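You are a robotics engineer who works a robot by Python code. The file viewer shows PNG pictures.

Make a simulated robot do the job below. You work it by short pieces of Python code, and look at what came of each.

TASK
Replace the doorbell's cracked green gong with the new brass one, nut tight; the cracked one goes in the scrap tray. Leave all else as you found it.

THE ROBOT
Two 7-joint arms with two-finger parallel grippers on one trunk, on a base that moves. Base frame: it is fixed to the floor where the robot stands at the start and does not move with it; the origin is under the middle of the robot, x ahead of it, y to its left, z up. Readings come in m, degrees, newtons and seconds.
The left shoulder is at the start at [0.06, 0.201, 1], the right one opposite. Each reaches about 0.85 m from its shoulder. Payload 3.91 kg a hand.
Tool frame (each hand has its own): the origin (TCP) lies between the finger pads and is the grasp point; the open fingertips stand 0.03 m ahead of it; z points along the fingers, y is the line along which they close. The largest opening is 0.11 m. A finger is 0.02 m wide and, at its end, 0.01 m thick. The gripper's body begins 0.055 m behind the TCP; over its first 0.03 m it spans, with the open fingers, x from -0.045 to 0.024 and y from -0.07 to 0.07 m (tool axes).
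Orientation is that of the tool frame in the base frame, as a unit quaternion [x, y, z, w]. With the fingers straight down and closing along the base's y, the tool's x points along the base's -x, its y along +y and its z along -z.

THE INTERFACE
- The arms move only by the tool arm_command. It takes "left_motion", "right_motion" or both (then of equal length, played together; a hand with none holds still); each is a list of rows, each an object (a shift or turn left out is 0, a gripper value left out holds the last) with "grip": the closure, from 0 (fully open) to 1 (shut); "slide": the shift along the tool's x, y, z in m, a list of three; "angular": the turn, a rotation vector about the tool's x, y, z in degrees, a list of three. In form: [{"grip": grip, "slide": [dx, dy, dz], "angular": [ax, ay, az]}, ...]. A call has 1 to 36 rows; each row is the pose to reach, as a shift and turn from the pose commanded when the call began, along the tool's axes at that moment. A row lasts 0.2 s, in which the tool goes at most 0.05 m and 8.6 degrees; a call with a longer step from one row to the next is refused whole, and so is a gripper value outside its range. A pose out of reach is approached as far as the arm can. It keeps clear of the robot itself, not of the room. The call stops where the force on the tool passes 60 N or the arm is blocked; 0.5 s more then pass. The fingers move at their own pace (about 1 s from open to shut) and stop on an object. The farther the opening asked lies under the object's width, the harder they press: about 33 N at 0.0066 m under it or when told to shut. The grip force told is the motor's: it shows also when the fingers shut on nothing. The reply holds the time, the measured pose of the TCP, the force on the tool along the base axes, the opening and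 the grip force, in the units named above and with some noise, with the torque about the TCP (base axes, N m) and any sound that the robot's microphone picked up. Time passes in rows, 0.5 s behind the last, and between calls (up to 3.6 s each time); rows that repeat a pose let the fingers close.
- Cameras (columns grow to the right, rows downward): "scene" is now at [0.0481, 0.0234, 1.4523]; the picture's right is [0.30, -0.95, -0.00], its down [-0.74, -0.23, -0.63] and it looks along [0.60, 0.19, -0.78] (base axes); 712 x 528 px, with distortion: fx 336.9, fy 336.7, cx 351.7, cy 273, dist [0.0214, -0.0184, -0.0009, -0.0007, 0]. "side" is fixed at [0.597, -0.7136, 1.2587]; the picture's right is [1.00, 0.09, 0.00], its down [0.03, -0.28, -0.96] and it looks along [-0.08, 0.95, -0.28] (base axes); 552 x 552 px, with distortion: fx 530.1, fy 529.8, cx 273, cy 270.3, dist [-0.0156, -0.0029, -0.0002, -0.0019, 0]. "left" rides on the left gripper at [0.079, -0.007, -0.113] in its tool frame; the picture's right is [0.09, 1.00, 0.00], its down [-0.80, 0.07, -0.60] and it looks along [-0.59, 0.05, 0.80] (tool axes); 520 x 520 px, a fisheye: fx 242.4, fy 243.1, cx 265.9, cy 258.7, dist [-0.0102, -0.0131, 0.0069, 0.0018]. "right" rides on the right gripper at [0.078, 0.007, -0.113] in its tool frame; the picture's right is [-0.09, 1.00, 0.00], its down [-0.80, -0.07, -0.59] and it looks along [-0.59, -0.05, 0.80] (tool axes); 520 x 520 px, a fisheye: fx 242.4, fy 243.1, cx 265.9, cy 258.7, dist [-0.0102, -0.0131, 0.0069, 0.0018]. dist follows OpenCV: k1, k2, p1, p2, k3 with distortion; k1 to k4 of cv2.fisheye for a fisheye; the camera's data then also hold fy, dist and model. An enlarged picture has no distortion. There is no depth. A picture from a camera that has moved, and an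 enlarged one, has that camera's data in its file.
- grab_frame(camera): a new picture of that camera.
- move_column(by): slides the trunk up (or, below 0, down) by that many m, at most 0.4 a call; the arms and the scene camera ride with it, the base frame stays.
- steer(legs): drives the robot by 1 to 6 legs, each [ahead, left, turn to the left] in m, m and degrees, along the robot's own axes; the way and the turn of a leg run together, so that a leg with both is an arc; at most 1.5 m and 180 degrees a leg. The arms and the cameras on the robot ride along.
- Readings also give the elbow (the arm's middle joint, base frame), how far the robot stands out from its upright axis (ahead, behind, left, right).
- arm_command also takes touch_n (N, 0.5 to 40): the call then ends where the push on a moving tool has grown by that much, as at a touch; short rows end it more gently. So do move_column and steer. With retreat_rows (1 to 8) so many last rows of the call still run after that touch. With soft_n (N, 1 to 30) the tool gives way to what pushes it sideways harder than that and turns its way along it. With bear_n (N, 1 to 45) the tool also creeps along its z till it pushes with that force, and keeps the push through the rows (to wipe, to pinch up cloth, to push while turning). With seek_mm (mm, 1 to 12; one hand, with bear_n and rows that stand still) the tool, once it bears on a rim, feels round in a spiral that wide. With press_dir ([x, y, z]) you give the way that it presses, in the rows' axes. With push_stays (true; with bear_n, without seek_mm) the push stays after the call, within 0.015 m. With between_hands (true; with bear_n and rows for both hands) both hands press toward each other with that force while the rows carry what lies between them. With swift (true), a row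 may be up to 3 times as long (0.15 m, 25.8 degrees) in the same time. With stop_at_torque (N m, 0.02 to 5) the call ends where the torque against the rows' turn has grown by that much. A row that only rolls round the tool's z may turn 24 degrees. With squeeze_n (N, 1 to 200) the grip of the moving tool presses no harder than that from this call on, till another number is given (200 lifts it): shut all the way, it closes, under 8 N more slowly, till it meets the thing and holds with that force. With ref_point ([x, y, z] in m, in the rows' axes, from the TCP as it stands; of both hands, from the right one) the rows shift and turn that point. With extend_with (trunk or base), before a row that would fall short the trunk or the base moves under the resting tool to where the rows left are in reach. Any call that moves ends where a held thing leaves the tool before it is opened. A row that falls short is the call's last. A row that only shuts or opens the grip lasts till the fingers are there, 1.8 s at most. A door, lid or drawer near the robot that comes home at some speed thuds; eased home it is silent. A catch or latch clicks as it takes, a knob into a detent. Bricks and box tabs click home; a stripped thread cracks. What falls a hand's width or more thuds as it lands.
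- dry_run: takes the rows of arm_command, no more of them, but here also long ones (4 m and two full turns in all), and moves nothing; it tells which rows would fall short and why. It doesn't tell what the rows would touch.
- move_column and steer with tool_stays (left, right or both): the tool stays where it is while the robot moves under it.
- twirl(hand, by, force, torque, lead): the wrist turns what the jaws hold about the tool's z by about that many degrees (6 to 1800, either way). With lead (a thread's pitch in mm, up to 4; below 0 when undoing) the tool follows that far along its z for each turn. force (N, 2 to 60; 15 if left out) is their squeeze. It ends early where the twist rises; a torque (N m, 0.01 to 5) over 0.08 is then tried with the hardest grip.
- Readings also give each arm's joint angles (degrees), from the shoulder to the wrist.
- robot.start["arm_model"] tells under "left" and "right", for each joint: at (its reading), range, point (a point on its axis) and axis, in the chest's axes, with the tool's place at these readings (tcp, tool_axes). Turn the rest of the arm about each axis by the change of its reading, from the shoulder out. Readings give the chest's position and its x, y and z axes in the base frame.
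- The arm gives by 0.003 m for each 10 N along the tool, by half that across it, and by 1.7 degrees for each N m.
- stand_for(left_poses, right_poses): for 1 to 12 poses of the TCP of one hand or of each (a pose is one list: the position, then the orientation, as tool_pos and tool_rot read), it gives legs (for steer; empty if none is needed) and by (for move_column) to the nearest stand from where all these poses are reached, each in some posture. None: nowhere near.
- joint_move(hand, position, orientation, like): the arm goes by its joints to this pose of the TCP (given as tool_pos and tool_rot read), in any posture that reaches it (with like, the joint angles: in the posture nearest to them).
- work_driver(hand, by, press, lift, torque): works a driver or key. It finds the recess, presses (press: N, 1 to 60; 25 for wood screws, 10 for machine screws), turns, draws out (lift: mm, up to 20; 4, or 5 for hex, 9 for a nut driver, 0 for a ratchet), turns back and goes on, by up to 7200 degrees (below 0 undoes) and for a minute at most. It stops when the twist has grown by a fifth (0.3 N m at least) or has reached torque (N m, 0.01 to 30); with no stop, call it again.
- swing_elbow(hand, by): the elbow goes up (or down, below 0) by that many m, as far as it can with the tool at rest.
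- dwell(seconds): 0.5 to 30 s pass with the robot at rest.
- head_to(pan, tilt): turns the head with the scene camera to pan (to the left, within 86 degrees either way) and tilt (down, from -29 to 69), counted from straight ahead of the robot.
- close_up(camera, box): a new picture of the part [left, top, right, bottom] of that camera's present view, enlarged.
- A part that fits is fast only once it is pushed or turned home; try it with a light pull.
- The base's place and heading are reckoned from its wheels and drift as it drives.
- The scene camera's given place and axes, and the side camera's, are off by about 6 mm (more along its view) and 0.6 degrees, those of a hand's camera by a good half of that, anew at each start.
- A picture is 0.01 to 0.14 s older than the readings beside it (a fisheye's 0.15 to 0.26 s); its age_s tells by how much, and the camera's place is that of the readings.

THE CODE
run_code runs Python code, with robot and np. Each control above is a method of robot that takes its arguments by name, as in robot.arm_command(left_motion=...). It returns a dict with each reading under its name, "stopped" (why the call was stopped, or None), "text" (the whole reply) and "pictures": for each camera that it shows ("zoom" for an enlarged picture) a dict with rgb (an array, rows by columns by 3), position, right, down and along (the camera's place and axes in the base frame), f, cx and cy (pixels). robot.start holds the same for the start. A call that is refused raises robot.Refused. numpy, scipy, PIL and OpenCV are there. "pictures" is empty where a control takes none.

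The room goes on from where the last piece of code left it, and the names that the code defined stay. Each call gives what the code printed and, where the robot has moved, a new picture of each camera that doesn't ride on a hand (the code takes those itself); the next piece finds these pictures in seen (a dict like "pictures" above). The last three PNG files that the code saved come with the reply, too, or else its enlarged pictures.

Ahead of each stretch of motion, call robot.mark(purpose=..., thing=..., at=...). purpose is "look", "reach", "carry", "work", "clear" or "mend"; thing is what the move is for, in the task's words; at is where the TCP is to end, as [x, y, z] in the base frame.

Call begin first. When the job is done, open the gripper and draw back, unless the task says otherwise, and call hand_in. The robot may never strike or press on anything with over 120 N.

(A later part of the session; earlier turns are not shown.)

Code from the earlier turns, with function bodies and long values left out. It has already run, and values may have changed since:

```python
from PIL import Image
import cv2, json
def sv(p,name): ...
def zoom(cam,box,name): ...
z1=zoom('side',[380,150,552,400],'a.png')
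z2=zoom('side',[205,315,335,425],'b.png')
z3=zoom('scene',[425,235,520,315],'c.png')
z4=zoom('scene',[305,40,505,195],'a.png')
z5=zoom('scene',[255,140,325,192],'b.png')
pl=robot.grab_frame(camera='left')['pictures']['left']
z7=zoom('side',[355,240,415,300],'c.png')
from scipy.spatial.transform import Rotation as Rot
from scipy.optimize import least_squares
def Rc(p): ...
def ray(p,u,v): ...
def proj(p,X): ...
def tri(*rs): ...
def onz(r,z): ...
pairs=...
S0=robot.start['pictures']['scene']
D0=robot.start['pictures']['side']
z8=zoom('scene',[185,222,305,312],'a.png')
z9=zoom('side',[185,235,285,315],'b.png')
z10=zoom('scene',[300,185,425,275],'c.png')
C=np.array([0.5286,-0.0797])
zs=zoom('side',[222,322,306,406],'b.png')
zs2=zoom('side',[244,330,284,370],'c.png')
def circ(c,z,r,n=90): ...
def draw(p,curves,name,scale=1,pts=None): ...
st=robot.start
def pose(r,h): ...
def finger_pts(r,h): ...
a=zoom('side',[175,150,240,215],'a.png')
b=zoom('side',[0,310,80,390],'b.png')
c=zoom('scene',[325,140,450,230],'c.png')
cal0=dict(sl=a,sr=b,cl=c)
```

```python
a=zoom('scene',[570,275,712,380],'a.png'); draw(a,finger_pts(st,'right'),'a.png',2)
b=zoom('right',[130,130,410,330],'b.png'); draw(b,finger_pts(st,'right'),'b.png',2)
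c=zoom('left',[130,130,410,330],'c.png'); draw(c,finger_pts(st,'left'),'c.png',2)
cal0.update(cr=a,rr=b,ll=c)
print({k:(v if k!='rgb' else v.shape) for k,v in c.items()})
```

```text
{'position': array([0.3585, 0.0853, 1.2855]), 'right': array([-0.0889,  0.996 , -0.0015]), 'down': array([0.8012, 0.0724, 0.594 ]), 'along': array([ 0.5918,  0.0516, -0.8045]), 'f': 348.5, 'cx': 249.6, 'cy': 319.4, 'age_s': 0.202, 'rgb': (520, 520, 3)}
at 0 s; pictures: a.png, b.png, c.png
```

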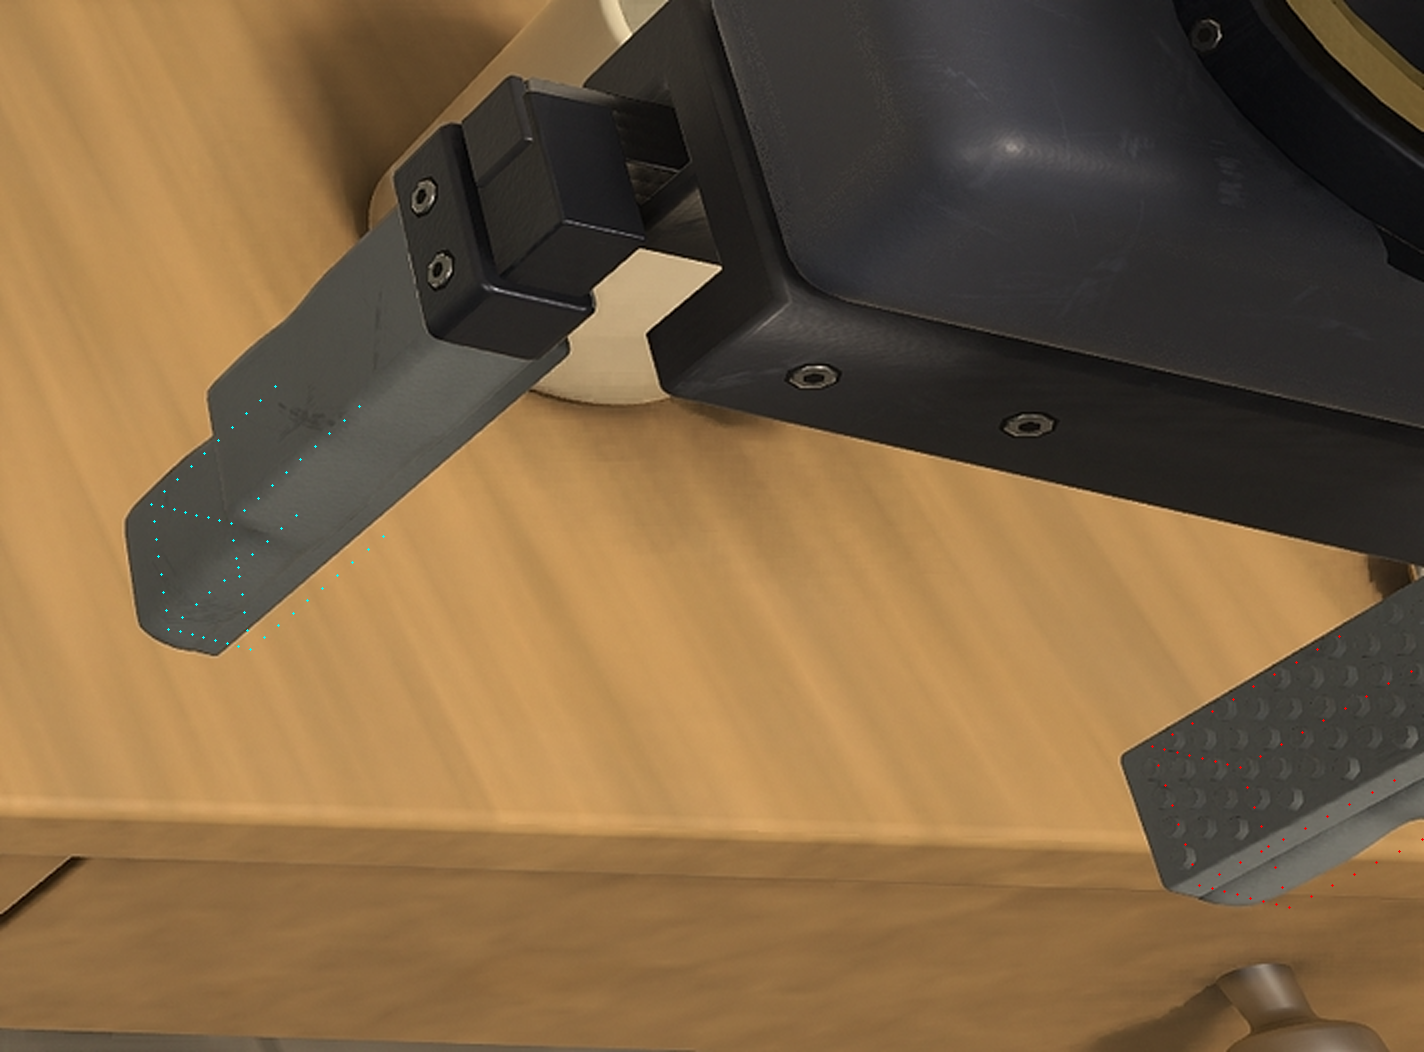

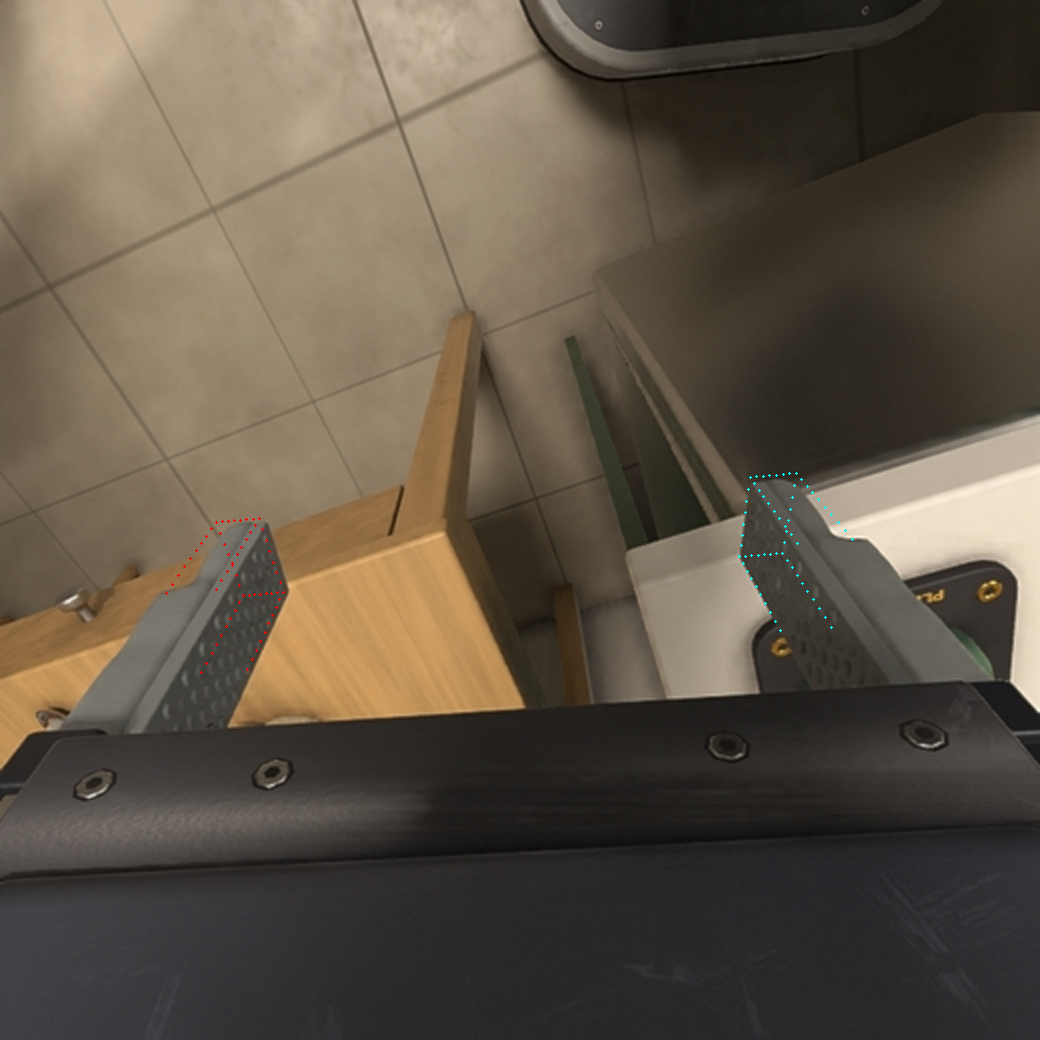

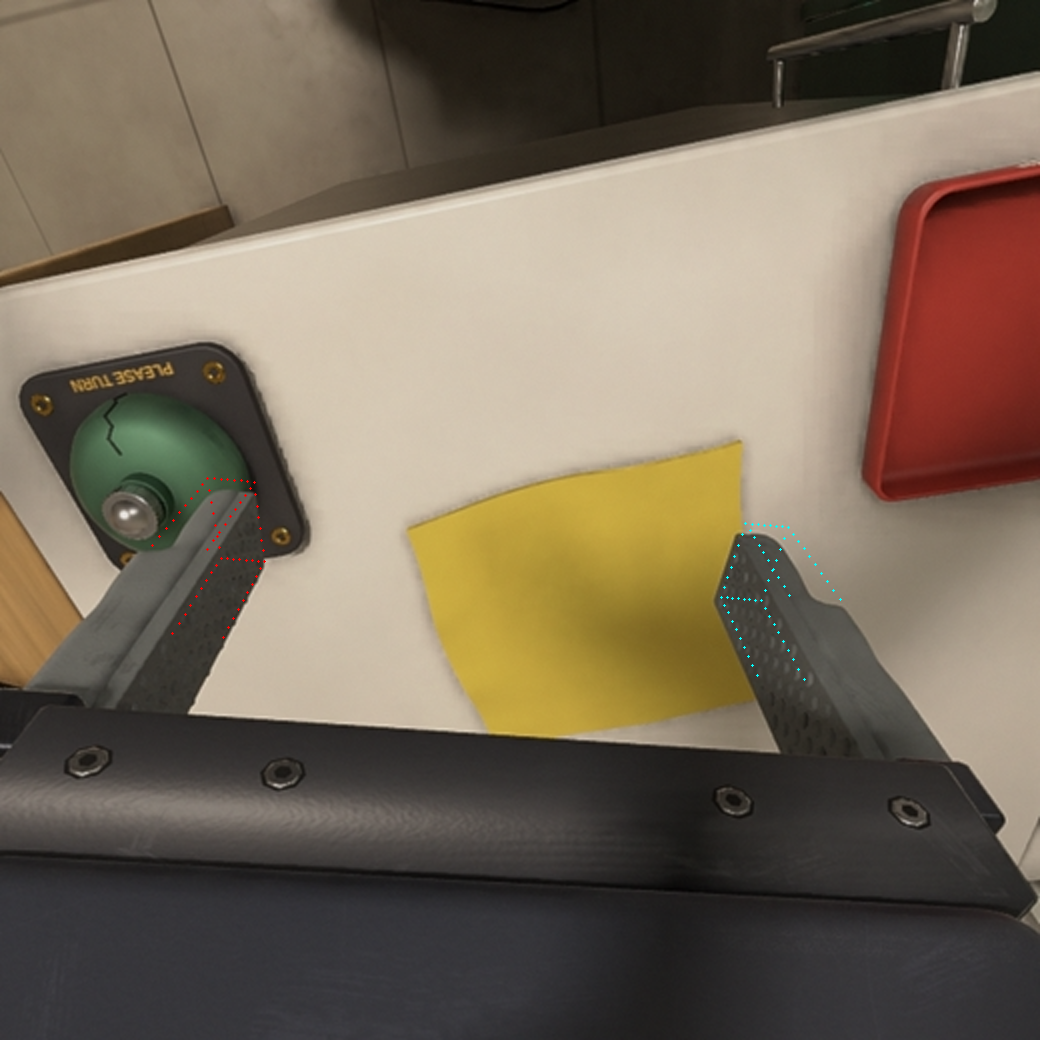

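```python
CAMS=['scene','side','left','right']
corr={c:np.zeros(6) for c in CAMS}
def fix(p,cam,x=None):
    x=corr[cam] if x is None else x
    R=Rc(p); q=dict(p)
    q['position']=np.array(p['position'])+R@x[:3]
    R2=R@Rot.from_rotvec(x[3:]).as_matrix()
    q['right'],q['down'],q['along']=R2.T
    return q
def h2(u,v,s=2): return ((u+.5)/s-.5,(v+.5)/s-.5)
def fc(r,h,sx,sy):
    P,R=pose(r,h); return P+R.apply([0.01*sx,sy*r[h+'_width']/2,0.03])
known=[] # cam,pic,uv,X,sigma(m)
for cam,key,h,l in [('side','sl','left',[(1,1,688,622),(-1,1,890,626),(-1,-1,668,803)]),
  ('side','sr','right',[(-1,-1,515,815),(1,1,1013,124)]),
  ('scene','cl','left',[(1,1,235,651),(-1,1,281,565),(1,-1,1104,823)]),
  ('scene','cr','right',[(1,1,217,657),(1,-1,1166,890),(-1,-1,1119,756)]),
  ('right','rr','right',[(1,-1,266,521),(-1,-1,289,592),(1,1,751,480),(-1,1,740,556)]),
  ('left','ll','left',[(1,-1,253,492),(-1,-1,265,566),(1,1,737,533),(-1,1,714,602)])]:
    for sx,sy,u,v in l: known.append((cam,cal0[key],h2(u,v),fc(st,h,sx,sy),0.0005))
free={'gNL':[('side',z2,(84,258)),('scene',z3,(218,389)),('left',cal0['ll'],h2(213,372))],
'gNR':[('side',z2,(114,409)),('scene',z3,(546,398)),('left',cal0['ll'],h2(41,405))],
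'gFR':[('side',z2,(438,379)),('scene',z3,(472,155))],
'gFL':[('scene',z3,(172,146)),('left',cal0['ll'],h2(281,536))],
'nuttop':[('side',zs2,(281,197)),('scene',z3,(401,158))],
'clNR':[('side',z2,(359,158)),('scene',z10,(620,401)),('left',cal0['ll'],h2(408,528))],
'clNL':[('side',z9,(400,418)),('scene',z10,(96,429)),('left',cal0['ll'],h2(741,440))],
'brd':[('scene',z5,(624,447)),('side',z7,(243,448))],
'brdR':[('side',z1,(425,535)),('scene',z4,(604,503))]}
free['gNL'].append(('right',cal0['rr'],h2(990,590)))
def bundle(verbose=True):
    names=list(free)
    X0=[tri(*[ray(fix(p,c),*uv) for c,p,uv in free[n]])[0] for n in names]
    def err(c,p,uv,X,x):
        q=fix(p,c,x[6*CAMS.index(c):][:6]); o,d=ray(q,*uv); e=(X-o)-d*((X-o)@d); return (Rc(q).T@e)
    def res(x):
        r=[]
        for i,c in enumerate(CAMS):
            k=1 if i<2 else .55
            r+=list(x[6*i:6*i+6]/(k*np.array([.0035,.0035,.006,.006,.006,.006])))
        for c,p,uv,X,s in known: r+=list(err(c,p,uv,X,x)/s)
        for j,n in enumerate(names):
            for c,p,uv in free[n]:
                X=x[24+3*j:27+3*j]
                s=np.hypot(0.0003,np.linalg.norm(X0[j]-p['position'])/p['f']*0.8)
                r+=list(err(c,p,uv,X,x)/s)
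        return np.array(r)
    x0=np.r_[np.concatenate([corr[c] for c in CAMS]),np.ravel(X0)]
    s=least_squares(res,x0,x_scale=0.001)
    cov=np.linalg.inv(s.jac.T@s.jac)
    for i,c in enumerate(CAMS): corr[c]=s.x[6*i:6*i+6]
    out={n:s.x[24+3*j:27+3*j] for j,n in enumerate(names)}
    if verbose:
        print('cost',s.cost,'max',np.abs(s.fun).max(),np.abs(s.fun).argmax()); print(corr)
        for j,n in enumerate(names): print(n,out[n],np.sqrt(np.diag(cov))[24+3*j:27+3*j])
    return out
PT=bundle()
print('plate centre',(PT['gNL']+PT['gFR'])/2,(PT['gNR']+PT['gFL'])/2)
print('brass',tri(ray(fix(z5,'scene'),327,177),ray(fix(z7,'side'),400,195)))
tr=[tri(ray(fix(z9,'side'),*a),ray(fix(z8,'scene'),*b))[0] for a,b in [((60,212),(88,402)),((73,316),(525,415)),((474,297),(593,98)),((415,195),(203,90))]]
print('tray',np.mean(tr,0))
```

```text
cost 16.27229347507443 max 2.0167514505118422 45
{'scene': array([-0.0004, -0.0034,  0.0024, -0.0005,  0.009 ,  0.0045]), 'side': array([-0.0009, -0.003 ,  0.0022, -0.0032,  0.0004,  0.0039]), 'left': array([ 0.0007, -0.0015, -0.0032, -0.0017,  0.0011,  0.0004]), 'right': array([-0.001 ,  0.0001, -0.002 ,  0.0014,  0.0007, -0.0011])}
gNL [ 0.4698 -0.0507  0.921 ] [0.0006 0.0005 0.0006]
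gNR [ 0.4948 -0.1431  0.9209] [0.0006 0.0005 0.0006]
gFR [ 0.5872 -0.1181  0.9204] [0.0007 0.0006 0.0007]
gFL [ 0.5618 -0.0256  0.9212] [0.0027 0.0007 0.003 ]
nuttop [ 0.5287 -0.0848  0.9715] [0.0005 0.0005 0.0005]
clNR [0.5542 0.048  0.9148] [0.0007 0.0007 0.0007]
clNL [0.4826 0.2314 0.9152] [0.0007 0.0009 0.0008]
brd [0.7256 0.3243 0.9142] [0.001  0.0016 0.001 ]
brdR [ 0.8366 -0.0785  0.9111] [0.0013 0.0012 0.0013]
plate centre [ 0.5285 -0.0844  0.9207] [ 0.5283 -0.0843  0.9211]
brass (array([0.7712, 0.4221, 0.946 ]), [np.float64(0.00011364512176197211), np.float64(0.00011364512176173068)])
tray [0.4129 0.3577 0.9358]
at 0 s; pictures: none, as the robot has not moved
```

```python
DOWN=Rot.from_quat([0,1,0,0])
def ori(yaw=0,lean=0):
    # lean>0: fingers point outward along heading yaw
    return Rot.from_euler('z',yaw,degrees=True)*Rot.from_euler('y',-lean,degrees=True)*DOWN
def pl7(p,R): return [float(x) for x in p]+[float(x) for x in R.as_quat()]
B=np.array([0.5285,-0.0845]); G=np.array([0.7712,0.4221]); T=np.array([0.413,0.358])
print(ori(0,30).apply([0,0,1]))
for lean in (0,10,20,30):
    r=robot.stand_for(left_poses=[pl7([*G,0.968],ori(17,lean)),pl7([*G,1.03],ori(17,lean)),pl7([*B,0.98],ori(-30,lean)),pl7([*T,0.97],ori(15))],right_poses=[pl7([*B,0.99],ori(0))])
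    print(lean,r['text'] if isinstance(r,dict) else r)
    r=robot.stand_for(left_poses=[pl7([*G,0.968],ori(17,lean)),pl7([*G,1.03],ori(17,lean))])
    print(lean,r['text'] if isinstance(r,dict) else r)
S=fix(S0,'scene')
for uv in [(188,313),(535,322),(360,317)]: print('edge',onz(ray(S,*uv),0.91))
a=zoom('left',[160,0,440,170],'a.png'); b=zoom('right',[240,0,520,220],'b.png'); c=zoom('side',[0,290,270,552],'c.png')
zb=(a,b,c)
```

```text
[ 0.5    0.    -0.866]
0 legs: [[0.075, 0.075, 0.0], [0.0, 0.0, -60.0]]
by: 0.1
0 legs: [[0.075, 0.075, 0.0], [0.0, 0.0, -60.0]]
by: 0.1
10 legs: [[0.075, 0.075, 0.0], [0.0, 0.0, -15.0]]
by: 0.1
10 legs: [[0.075, 0.075, 0.0], [0.0, 0.0, -60.0]]
by: 0.1
20 legs: [[0.075, 0.075, 0.0], [0.0, 0.0, -15.0]]
by: 0.1
20 legs: [[0.075, 0.075, 0.0], [0.0, 0.0, -60.0]]
by: 0.1
30 legs: [[0.075, 0.075, 0.0], [0.0, 0.0, -15.0]]
by: 0.1
30 legs: [[0.075, 0.075, 0.0], [0.0, 0.0, -15.0]]
by: 0.1
edge [0.289  0.4167 0.91  ]
edge [ 0.4602 -0.2071  0.91  ]
edge [0.3752 0.1055 0.91  ]
at 0 s; pictures: scene, side, a.png, b.png, c.png
```

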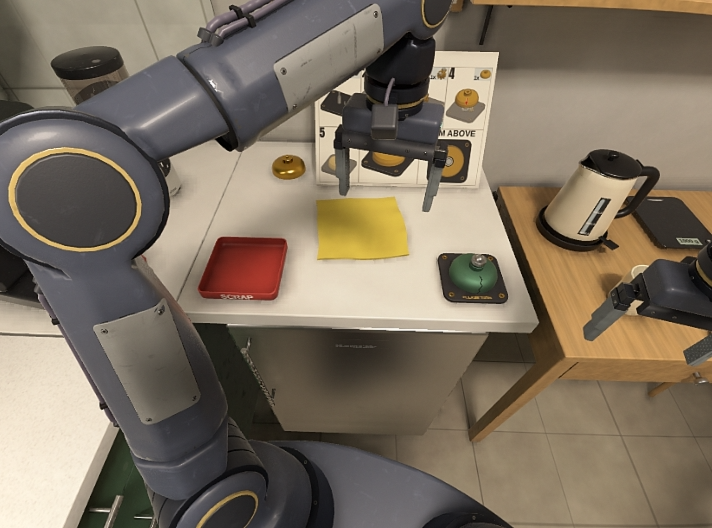

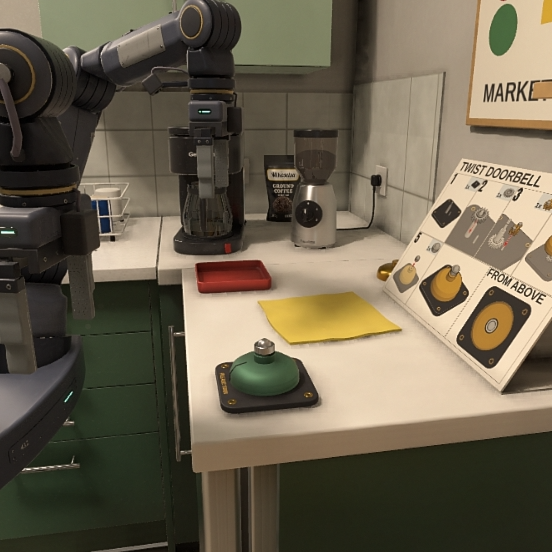

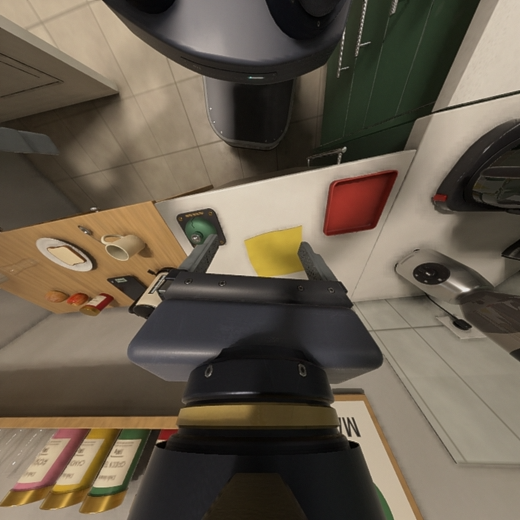

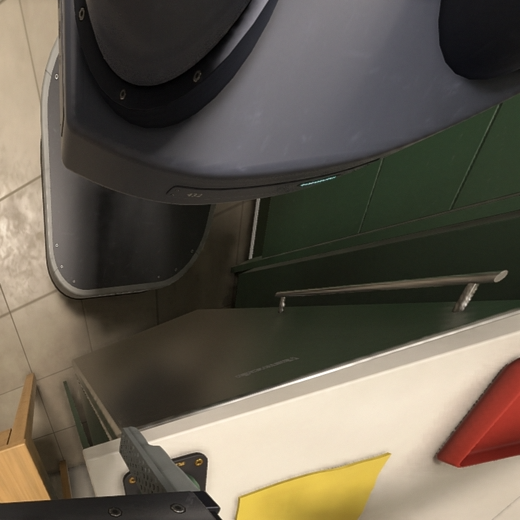

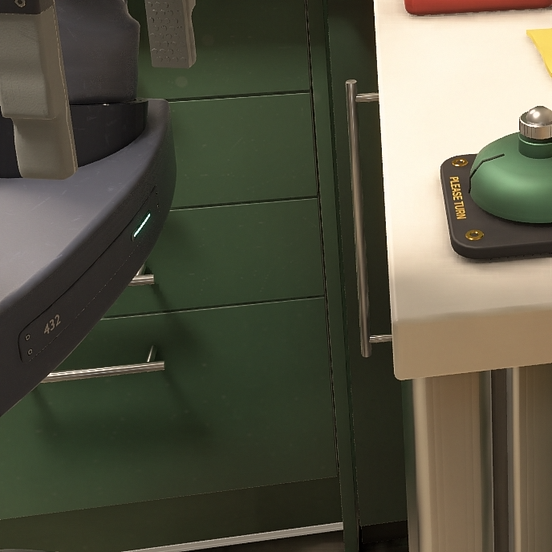

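```python
for uv in [(115,425),(76,527),(0,333),(60,335),(178,300),(240,150),(250,142),(310,142)]: print('ctr',uv,onz(ray(S,*uv),0.91))
L=fix(zb[0],'left'); Rr=fix(zb[1],'right'); Dz=fix(zb[2],'side'); D=fix(D0,'side')
for uv in [(48,280),(75,298),(150,292),(195,262),(213,215)]: print('base',uv,onz(ray(Rr,*uv),0.05),onz(ray(Rr,*uv),0.15))
for uv in [(72,360),(197,309)]: print('fridge foot',onz(ray(Rr,*uv),0.0),onz(ray(Rr,*uv),0.08))
print('handle top',tri(ray(Rr,502,277),ray(Dz,351,82),ray(L,345,150)))
print('handle bot',tri(ray(Rr,277,294),ray(Dz,367,355)))
print('led',tri(ray(Rr,318,181),ray(Dz,143,223),ray(L,256,78)))
print('board TL?',tri(ray(fix(z1,'side'),336,20),ray(fix(pl,'left'),407,440)))
print('blender',tri(ray(D,316,133),ray(S,86,60)))
# board plane
a=PT['brd'];b=PT['brdR'];u=(a-b)/np.linalg.norm(a-b)
o,d=ray(fix(z1,'side'),336,20); t=((a-o)@u)/(d@u); print('board top left',o+t*d)
o,d=ray(fix(z4,'scene'),675,42); t=((b-o)@u)/(d@u); print('board top right',o+t*d)
print('gong from board side plane',(np.r_[G,0.91]-a)@u)
AM=st['arm_model']
def fk(h,q,chest=(np.array(st['chest position']),np.eye(3))):
    m=AM[h]; R=np.eye(3); t=np.zeros(3); pts=[]
    for i in range(7):
        p=np.array(m['point'][i]); ax=np.array(m['axis'][i]); ax/=np.linalg.norm(ax)
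        pts.append(R@p+t)
        Ri=Rot.from_rotvec(ax*np.radians(q[i]-m['at'][i])).as_matrix()
        t=t+R@(p-Ri@p); R=R@Ri
    c,Rch=chest
    return c+Rch@(R@np.array(m['tcp'])+t), Rch@R@np.array(m['tool_axes']).T, [c+Rch@p for p in pts]
def ik(h,P,R,q0=None,chest=(np.array(st['chest position']),np.eye(3))):
    m=AM[h]; q0=np.array(m['at'] if q0 is None else q0); rg=np.array(m['range'])
    def f(q):
        p,r,_=fk(h,q,chest); return np.r_[(p-P)*1000,np.degrees((Rot.from_matrix(r)*R.inv()).as_rotvec())*3,(q-q0)*0.02]
    s=least_squares(f,np.clip(q0,rg[:,0]+4,rg[:,1]-4),bounds=(rg[:,0]+3,rg[:,1]-3))
    return s.x.round(0),np.abs(s.fun[:6]).max().round(1),fk(h,s.x,chest)[2][3]
for lean in (25,30,35,40):
  for up in (0,0.1):
    R=ori(17,lean); P=np.r_[G,0.942]-R.apply([0,0,0.022])
    print(lean,up,ik('left',P,R,chest=(np.array([0.0007,-0.001,1+up]),np.eye(3))))
```

```text
ctr (115, 425) [0.085  0.4058 0.91  ]
ctr (76, 527) [-0.0342  0.3667  0.91  ]
ctr (0, 333) [0.1524 0.7146 0.91  ]
ctr (60, 335) [0.182  0.6072 0.91  ]
ctr (178, 300) [0.309  0.4522 0.91  ]
ctr (240, 150) [0.8168 0.5963 0.91  ]
ctr (250, 142) [0.8648 0.5891 0.91  ]
ctr (310, 142) [0.919  0.4184 0.91  ]
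base (48, 280) [ 0.1721 -0.2325  0.05  ] [ 0.181  -0.2354  0.15  ]
base (75, 298) [ 0.2359 -0.1282  0.05  ] [ 0.2393 -0.1402  0.15  ]
base (150, 292) [0.2436 0.169  0.05  ] [0.2462 0.1311 0.15  ]
base (195, 262) [0.17   0.3199 0.05  ] [0.1791 0.2689 0.15  ]
base (213, 215) [0.0546 0.3444 0.05  ] [0.0738 0.2913 0.15  ]
fridge foot [ 0.4667 -0.1368  0.    ] [ 0.4538 -0.1455  0.08  ]
fridge foot [0.3175 0.4005 0.    ] [0.3147 0.356  0.08  ]
handle top (array([0.2868, 0.3248, 0.818 ]), [np.float64(0.002189988695145453), np.float64(0.003085018626094604), np.float64(0.001223438954133188)])
handle bot (array([0.2857, 0.3183, 0.4841]), [np.float64(0.0019177477374097346), np.float64(0.0019177477374097503)])
led (array([0.1795, 0.0596, 0.7956]), [np.float64(0.0018323497352464612), np.float64(0.0023243285617644467), np.float64(0.001302619869716736)])
board TL? (array([0.8976, 0.4706, 1.1993]), [np.float64(0.03634213179109293), np.float64(0.036342131791092996)])
blender (array([0.584 , 0.7059, 1.2075]), [np.float64(0.0011908783985731571), np.float64(0.0011908783985728531)])
board top left [0.8689 0.3618 1.1719]
board top right [ 0.9813 -0.0406  1.171 ]
gong from board side plane 0.08212693276644376
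25 0 (array([ 12.,  70.,   2.,   5., -22.,  72.,   1.]), np.float64(7.8), array([0.3697, 0.3031, 1.0867]))
25 0.1 (array([ 15.,  78.,   2.,   5., -22.,  66.,   1.]), np.float64(0.8), array([0.3785, 0.3058, 1.1378]))
30 0 (array([ 12.,  67.,   2.,  12., -23.,  67.,   2.]), np.float64(0.0), array([0.3633, 0.3084, 1.1017]))
30 0.1 (array([ 16.,  68.,   1.,  26., -24.,  51.,   6.]), np.float64(0.0), array([0.3619, 0.3226, 1.1891]))
35 0 (array([ 13.,  59.,   1.,  30., -24.,  52.,   7.]), np.float64(0.0), array([0.3416, 0.3201, 1.1429]))
35 0.1 (array([ 16.,  64.,   1.,  37., -26.,  40.,  10.]), np.float64(0.0), array([0.3514, 0.3289, 1.2124]))
40 0 (array([ 13.,  55.,   0.,  40., -26.,  42.,  10.]), np.float64(0.0), array([0.3281, 0.3247, 1.1635]))
40 0.1 (array([ 15.,  61.,  -1.,  45., -29.,  30.,  14.]), np.float64(0.0), array([0.3443, 0.3309, 1.2273]))
at 0 s; pictures: none, as the robot has not moved
```

```python
def boxpts(P,R,x,y,z,n=14):
    pts=[]
    for t in np.linspace(0,1,n):
        for a in (0,1):
            for b in (0,1):
                pts+= [[x[0]+t*(x[1]-x[0]),y[a],z[b]],[x[a],y[0]+t*(y[1]-y[0]),z[b]],[x[a],y[b],z[0]+t*(z[1]-z[0])]]
    return P+R.apply(pts)
P,R=pose(st,'left')
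bx=[boxpts(P,R,(-.045,.024),(-.07,.07),(-.055,-.085)),boxpts(P,R,(-.03,.03),(-.066,.066),(-.085,-.11)),boxpts(P,R,(.06,.10),(-.025,.012),(-.10,-.145))]
a=zoom('side',[130,0,300,210],'a.png'); draw(fix(a,'side'),bx,'a.png',2)
b=zoom('scene',[300,20,480,180],'b.png'); draw(fix(b,'scene'),bx,'b.png',1.5)
for yaw in (-75,-90,-105):
    R=ori(yaw,45); P=np.array([0.562,-0.0256,0.92])-R.apply([0.01,0,0.03]); print('hold',yaw,ik('left',P,R))
    R=ori(yaw,33); P=np.r_[B,0.952]-R.apply([0.01,0,0.03]); print('boss',yaw,ik('left',P,R))
for yaw in (-40,-20,0):
    R=ori(yaw,33); P=np.r_[T,0.943]-R.apply([0.01,0,0.03]); print('tray',yaw,ik('left',P,R))
for yaw in (-10,0,10,17):
  for lean in (33,36):
    R=ori(yaw,lean); P=np.r_[G,0.939]-R.apply([0.01,0,0.03]); print('brass',yaw,lean,ik('left',P,R),ik('left',P+[-0.01,0,0.03],R)[:2])
print(ik('right',np.r_[B,0.993],ori(0)))
```

```text
hold -75 (array([ 18.,  52.,  49.,  86., -26.,  39., -47.]), np.float64(0.0), array([0.3131, 0.3485, 1.168 ]))
boss -75 (array([ -5.,  46.,  35.,  81., -24.,  48., -34.]), np.float64(0.0), array([0.302 , 0.263 , 1.2274]))
hold -90 (array([ 16.,  57.,  49.,  75., -19.,  54., -66.]), np.float64(0.0), array([0.3315, 0.3365, 1.148 ]))
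boss -90 (array([ -3.,  51.,  39.,  74., -21.,  58., -52.]), np.float64(0.0), array([0.3214, 0.263 , 1.2046]))
hold -105 (array([ 10.,  61.,  46.,  62., -14.,  70., -81.]), np.float64(0.0), array([0.351 , 0.3071, 1.1343]))
boss -105 (array([ -4.,  56.,  40.,  64., -19.,  70., -67.]), np.float64(0.0), array([0.3385, 0.2492, 1.1848]))
tray -40 (array([ 14.,   4., -20., 109.,  22.,  50., -90.]), np.float64(0.0), array([0.0845, 0.3227, 1.3147]))
tray -20 (array([  1.,  -1., -28., 116.,  15.,  35., -64.]), np.float64(0.0), array([0.0538, 0.3167, 1.3178]))
tray 0 (array([ -8.,  -4., -29., 122., -14.,  25., -17.]), np.float64(0.0), array([0.0348, 0.3196, 1.3158]))
brass -10 33 (array([ 17.,  69.,  11.,   5., -14.,  70., -32.]), np.float64(3.3), array([0.3599, 0.331 , 1.0843])) (array([ 17.,  66.,  11.,   5., -14.,  74., -32.]), np.float64(2.5))
brass -10 36 (array([ 19.,  66.,  13.,  12., -13.,  66., -32.]), np.float64(0.0), array([0.3509, 0.3417, 1.0975])) (array([ 18.,  62.,  13.,  15., -14.,  67., -31.]), np.float64(0.0))
brass 0 33 (array([ 16.,  67.,   9.,  10., -17.,  67., -20.]), np.float64(0.0), array([0.3577, 0.3264, 1.0978])) (array([ 15.,  62.,   8.,  13., -17.,  68., -19.]), np.float64(0.0))
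brass 0 36 (array([ 18.,  61.,  10.,  23., -18.,  57., -18.]), np.float64(0.0), array([0.3399, 0.3412, 1.1263])) (array([ 17.,  57.,  10.,  25., -17.,  59., -18.]), np.float64(0.0))
brass 10 33 (array([ 14.,  63.,   5.,  17., -21.,  62.,  -6.]), np.float64(0.0), array([0.3527, 0.3213, 1.1174])) (array([ 13.,  60.,   4.,  19., -21.,  63.,  -5.]), np.float64(0.0))
brass 10 36 (array([ 15.,  59.,   5.,  28., -22.,  53.,  -4.]), np.float64(0.0), array([0.339 , 0.3299, 1.1398])) (array([ 14.,  55.,   5.,  29., -21.,  55.,  -4.]), np.float64(0.0))
brass 17 33 (array([ 12.,  63.,   2.,  19., -23.,  61.,   4.]), np.float64(0.0), array([0.3543, 0.3132, 1.1215])) (array([ 11.,  60.,   1.,  21., -23.,  63.,   4.]), np.float64(0.0))
brass 17 36 (array([ 12.,  59.,   1.,  29., -24.,  53.,   6.]), np.float64(0.0), array([0.3417, 0.3192, 1.1437])) (array([ 12.,  55.,   1.,  30., -24.,  55.,   6.]), np.float64(0.0))
(array([-23.,  39.,  -3.,  73., -17.,  76.,  26.]), np.float64(0.0), array([ 0.2558, -0.215 ,  1.2753]))
at 0 s; pictures: a.png, b.png
```

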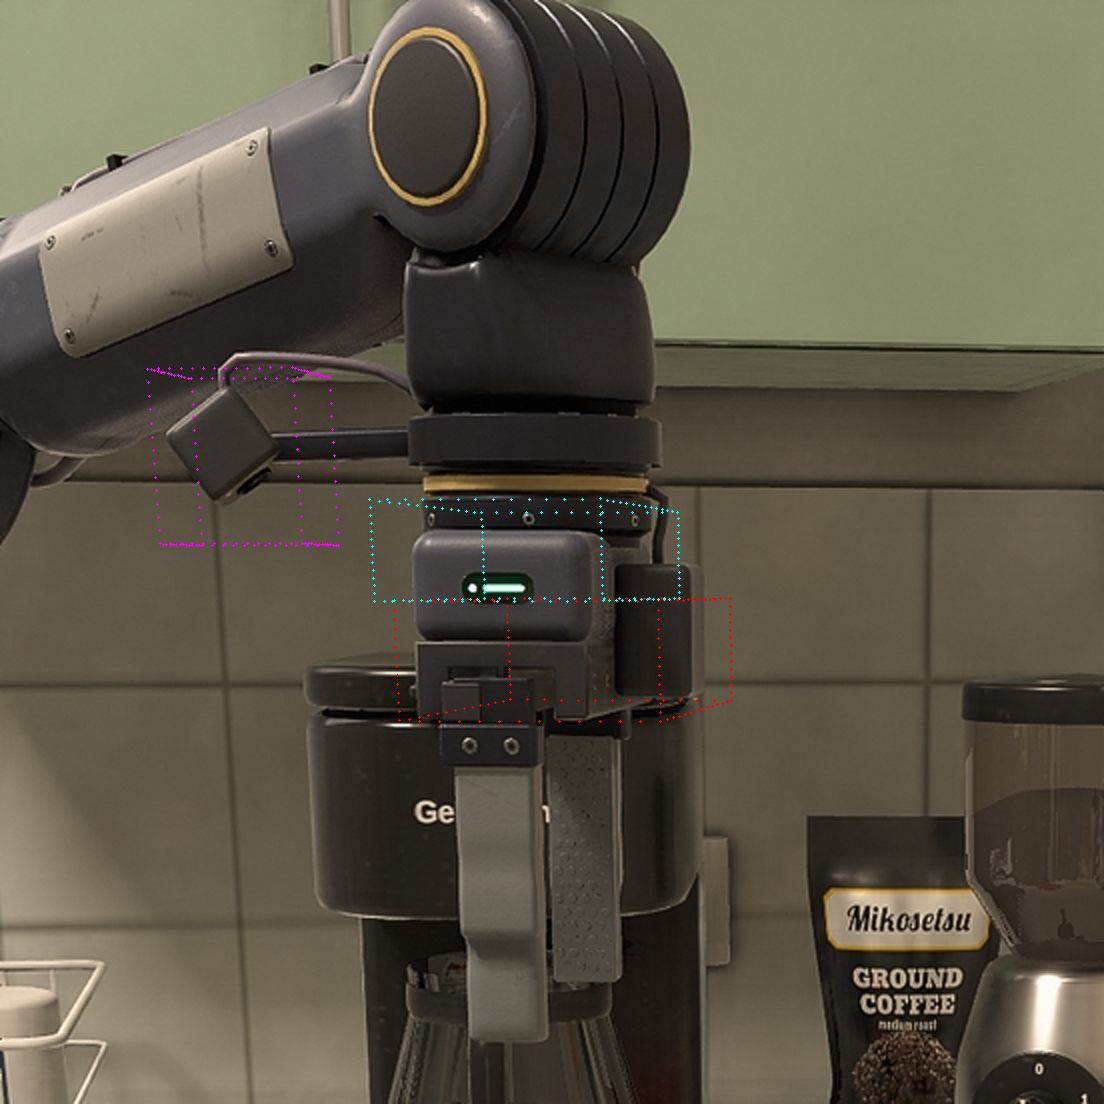

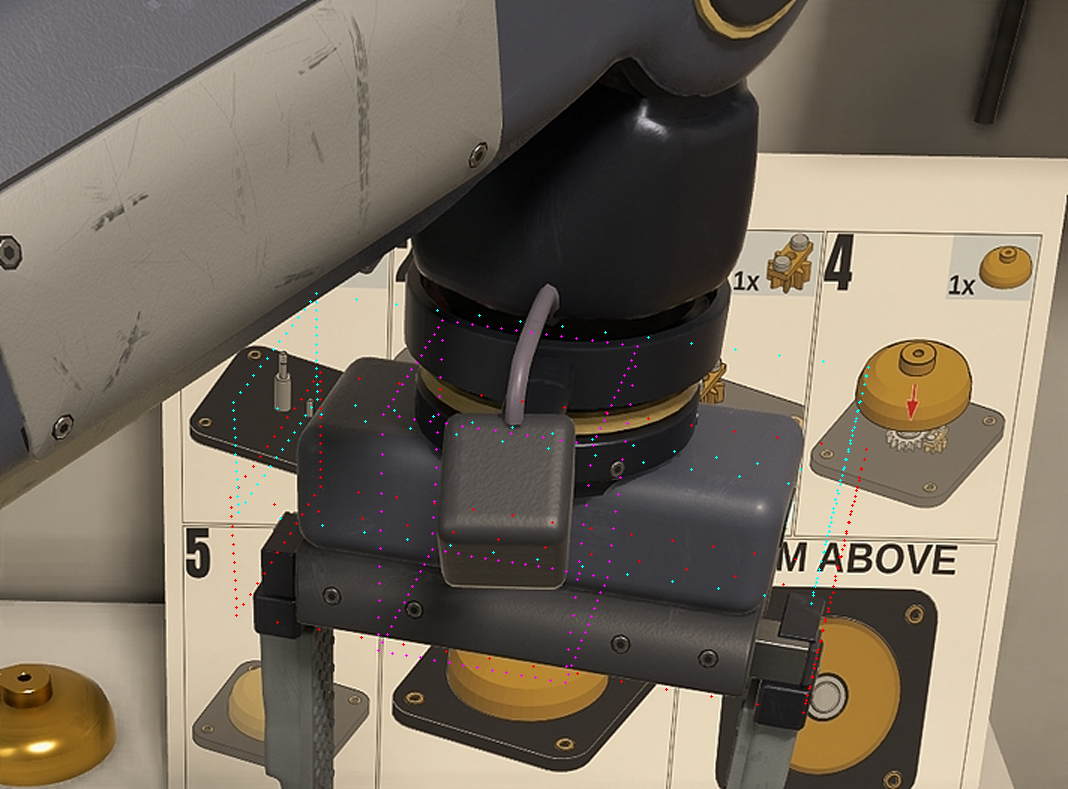

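```python
cur=dict(st)
def upd(r):
    for k,v in r.items():
        if k not in('pictures',): cur[k]=v
    return r
def show(r,hands=('left','right')):
    print('t',r.get('time_s'),'stopped',r.get('stopped'))
    for h in hands:
        print(h,*[ (k,r.get(h+'_'+k)) for k in ('tool_pos','tool_rot','contact_force','wrist_torque','width','gripper_force','joint angles')])
    base=set(st.keys())
    print({k:v for k,v in r.items() if k not in base}, r.get('chest position'))
def gw(w): return float(np.clip(1-w/0.11,0,1))
def bez(pts,s):
    pts=[np.array(p,float) for p in pts]
    while len(pts)>1: pts=[a+(b-a)*s for a,b in zip(pts[:-1],pts[1:])]
    return pts[0]
def ss(t): t=np.clip(t,0,1); return t*t*(3-2*t)
def rows_for(h,ctrl,R1,n,w=None,rot_span=(0,1),w_span=(0,0.8),start=None):
    P0,R0=pose(cur,h) if start is None else start
    R1=R0 if R1 is None else R1
    rv=(R0.inv()*R1).as_rotvec(degrees=True); rows=[]; w0=cur[h+'_width']
    for i in range(1,n+1):
        t=i/n; s=ss(t); p=bez([P0]+list(ctrl),s)
        k=ss((t-rot_span[0])/(rot_span[1]-rot_span[0]))
        row={'slide':[float(x) for x in R0.inv().apply(p-P0)],'angular':[float(x) for x in rv*k]}
        if w is not None: row['grip']=gw(w0+(w-w0)*np.clip((t-w_span[0])/(w_span[1]-w_span[0]),0,1))
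        rows.append(row)
    return rows
def steps(rows):
    p=np.array([[0,0,0]]+[r['slide'] for r in rows]); a=np.array([[0,0,0]]+[r['angular'] for r in rows])
    return np.linalg.norm(np.diff(p,axis=0),axis=1).max(),np.linalg.norm(np.diff(a,axis=0),axis=1).max()
LOW=np.array([0.01,0,0.03])
uL=np.array([-np.sin(np.radians(15.1)),np.cos(np.radians(15.1))])
Rhold=ori(-74.9,47)
Phold=np.r_[B+0.052*uL,0.920]-Rhold.apply(LOW)
Lr=rows_for('left',[Phold+[-0.02,0.06,0.12],Phold+[0,0,0.012]],Rhold,17,w=0.086,rot_span=(0,0.95))
Pn=np.r_[B,1.018]
Rw=rows_for('right',[Pn+[-0.01,-0.015,0.07],Pn],ori(0),17,w=0.044)
print(Phold,steps(Lr),steps(Rw))
print(robot.dry_run(left_motion=Lr,right_motion=Rw)['text'])
```

```text
[ 0.511  -0.0197  0.9478] (np.float64(0.02220518291374973), np.float64(8.00294152427375)) (np.float64(0.028524031867102374), np.float64(0.010099354471597308))
every row is in reach
at 0 s; pictures: scene, side
```

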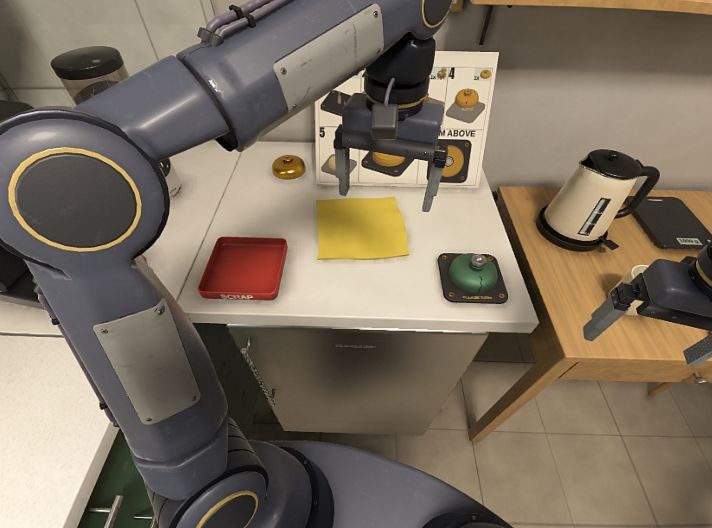

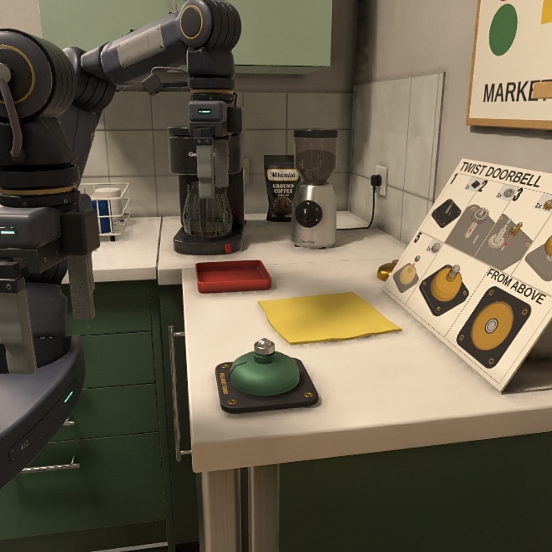

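```python
robot.mark(purpose='reach',thing='doorbell nut (right hand) and doorbell plate (left hand)',at=[float(x) for x in Pn])
r=upd(robot.arm_command(left_motion=Lr,right_motion=Rw)); print(r['text']); print(r['pictures'].keys())
def views(tag,curves=None,cams=('side','scene','left'),centre=None,half=0.045,scale=1.5):
    out={}
    centre=np.r_[B,0.972] if centre is None else np.array(centre)
    for c,nm in zip(cams,'abc'):
        f=robot.grab_frame(camera=c)['pictures'][c]
        u,v=proj(fix(f,c),centre)[0]; s=half*f['f']/np.linalg.norm(centre-f['position'])
        H,W=f['rgb'].shape[:2]
        box=[int(max(0,u-s*W/H)),int(max(0,v-s)),int(min(W,u+s*W/H)),int(min(H,v+s))]
        p=robot.close_up(camera=c,box=box)['pictures']['zoom']; out[c]=p
        draw(fix(p,c),curves or [],nm+'.png',scale)
    V[tag]=out; ST[tag]=dict(cur); return out
V={};ST={}
views('h1',finger_pts(cur,'right')+[circ(B,0.9715,0.0133),circ(B,0.9595,0.014)]+finger_pts(cur,'left'),half=0.055,scale=2);
```

```text
time_s: 4.5
left_tool_pos: [0.5106, -0.0194, 0.9609]
left_tool_rot: [0.557, 0.729, -0.241, 0.316]
left_contact_force: [-0.2, 1.0, 0.7]
left_wrist_torque: [-0.02, -0.02, 0.0]
left_width: 0.0877
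left_gripper_force: 0.0
left_joint angles: [9.3, 38.7, 33.6, 97.6, 1.9, 30.1, -63.7]
left_elbow: [0.2704, 0.3236, 1.2379]
right_tool_pos: [0.5282, -0.0847, 1.0184]
right_tool_rot: [0.001, 1.0, 0.001, 0.001]
right_contact_force: [-0.2, 0.7, -1.2]
right_wrist_torque: [0.01, 0.01, 0.01]
right_width: 0.044
right_gripper_force: 0.0
right_joint angles: [-22.0, 37.3, -0.3, 70.9, -18.7, 79.7, 26.5]
right_elbow: [0.2498, -0.2203, 1.2807]
left joints allow a turn about the tool's z of: [160.0, -280.0]
right joints allow a turn about the tool's z of: [190.0, -220.0]
trunk travel left (down, up): [-0.444, 0.146]
robot x, y, heading: [-0.0024, -0.0001, -0.1]
stands out: [0.578, 0.287, 0.401, 0.293]
chest position: [0.0025, -0.0006, 0.9995]
chest axes: [[1.0, 0.0, -0.0023], [0.0, 1.0, -0.0002], [0.0023, 0.0002, 1.0]]
head pan, tilt: [17.5, 51.0]
dict_keys([])
at 5 s; pictures: scene, side, a.png, b.png, c.png
```

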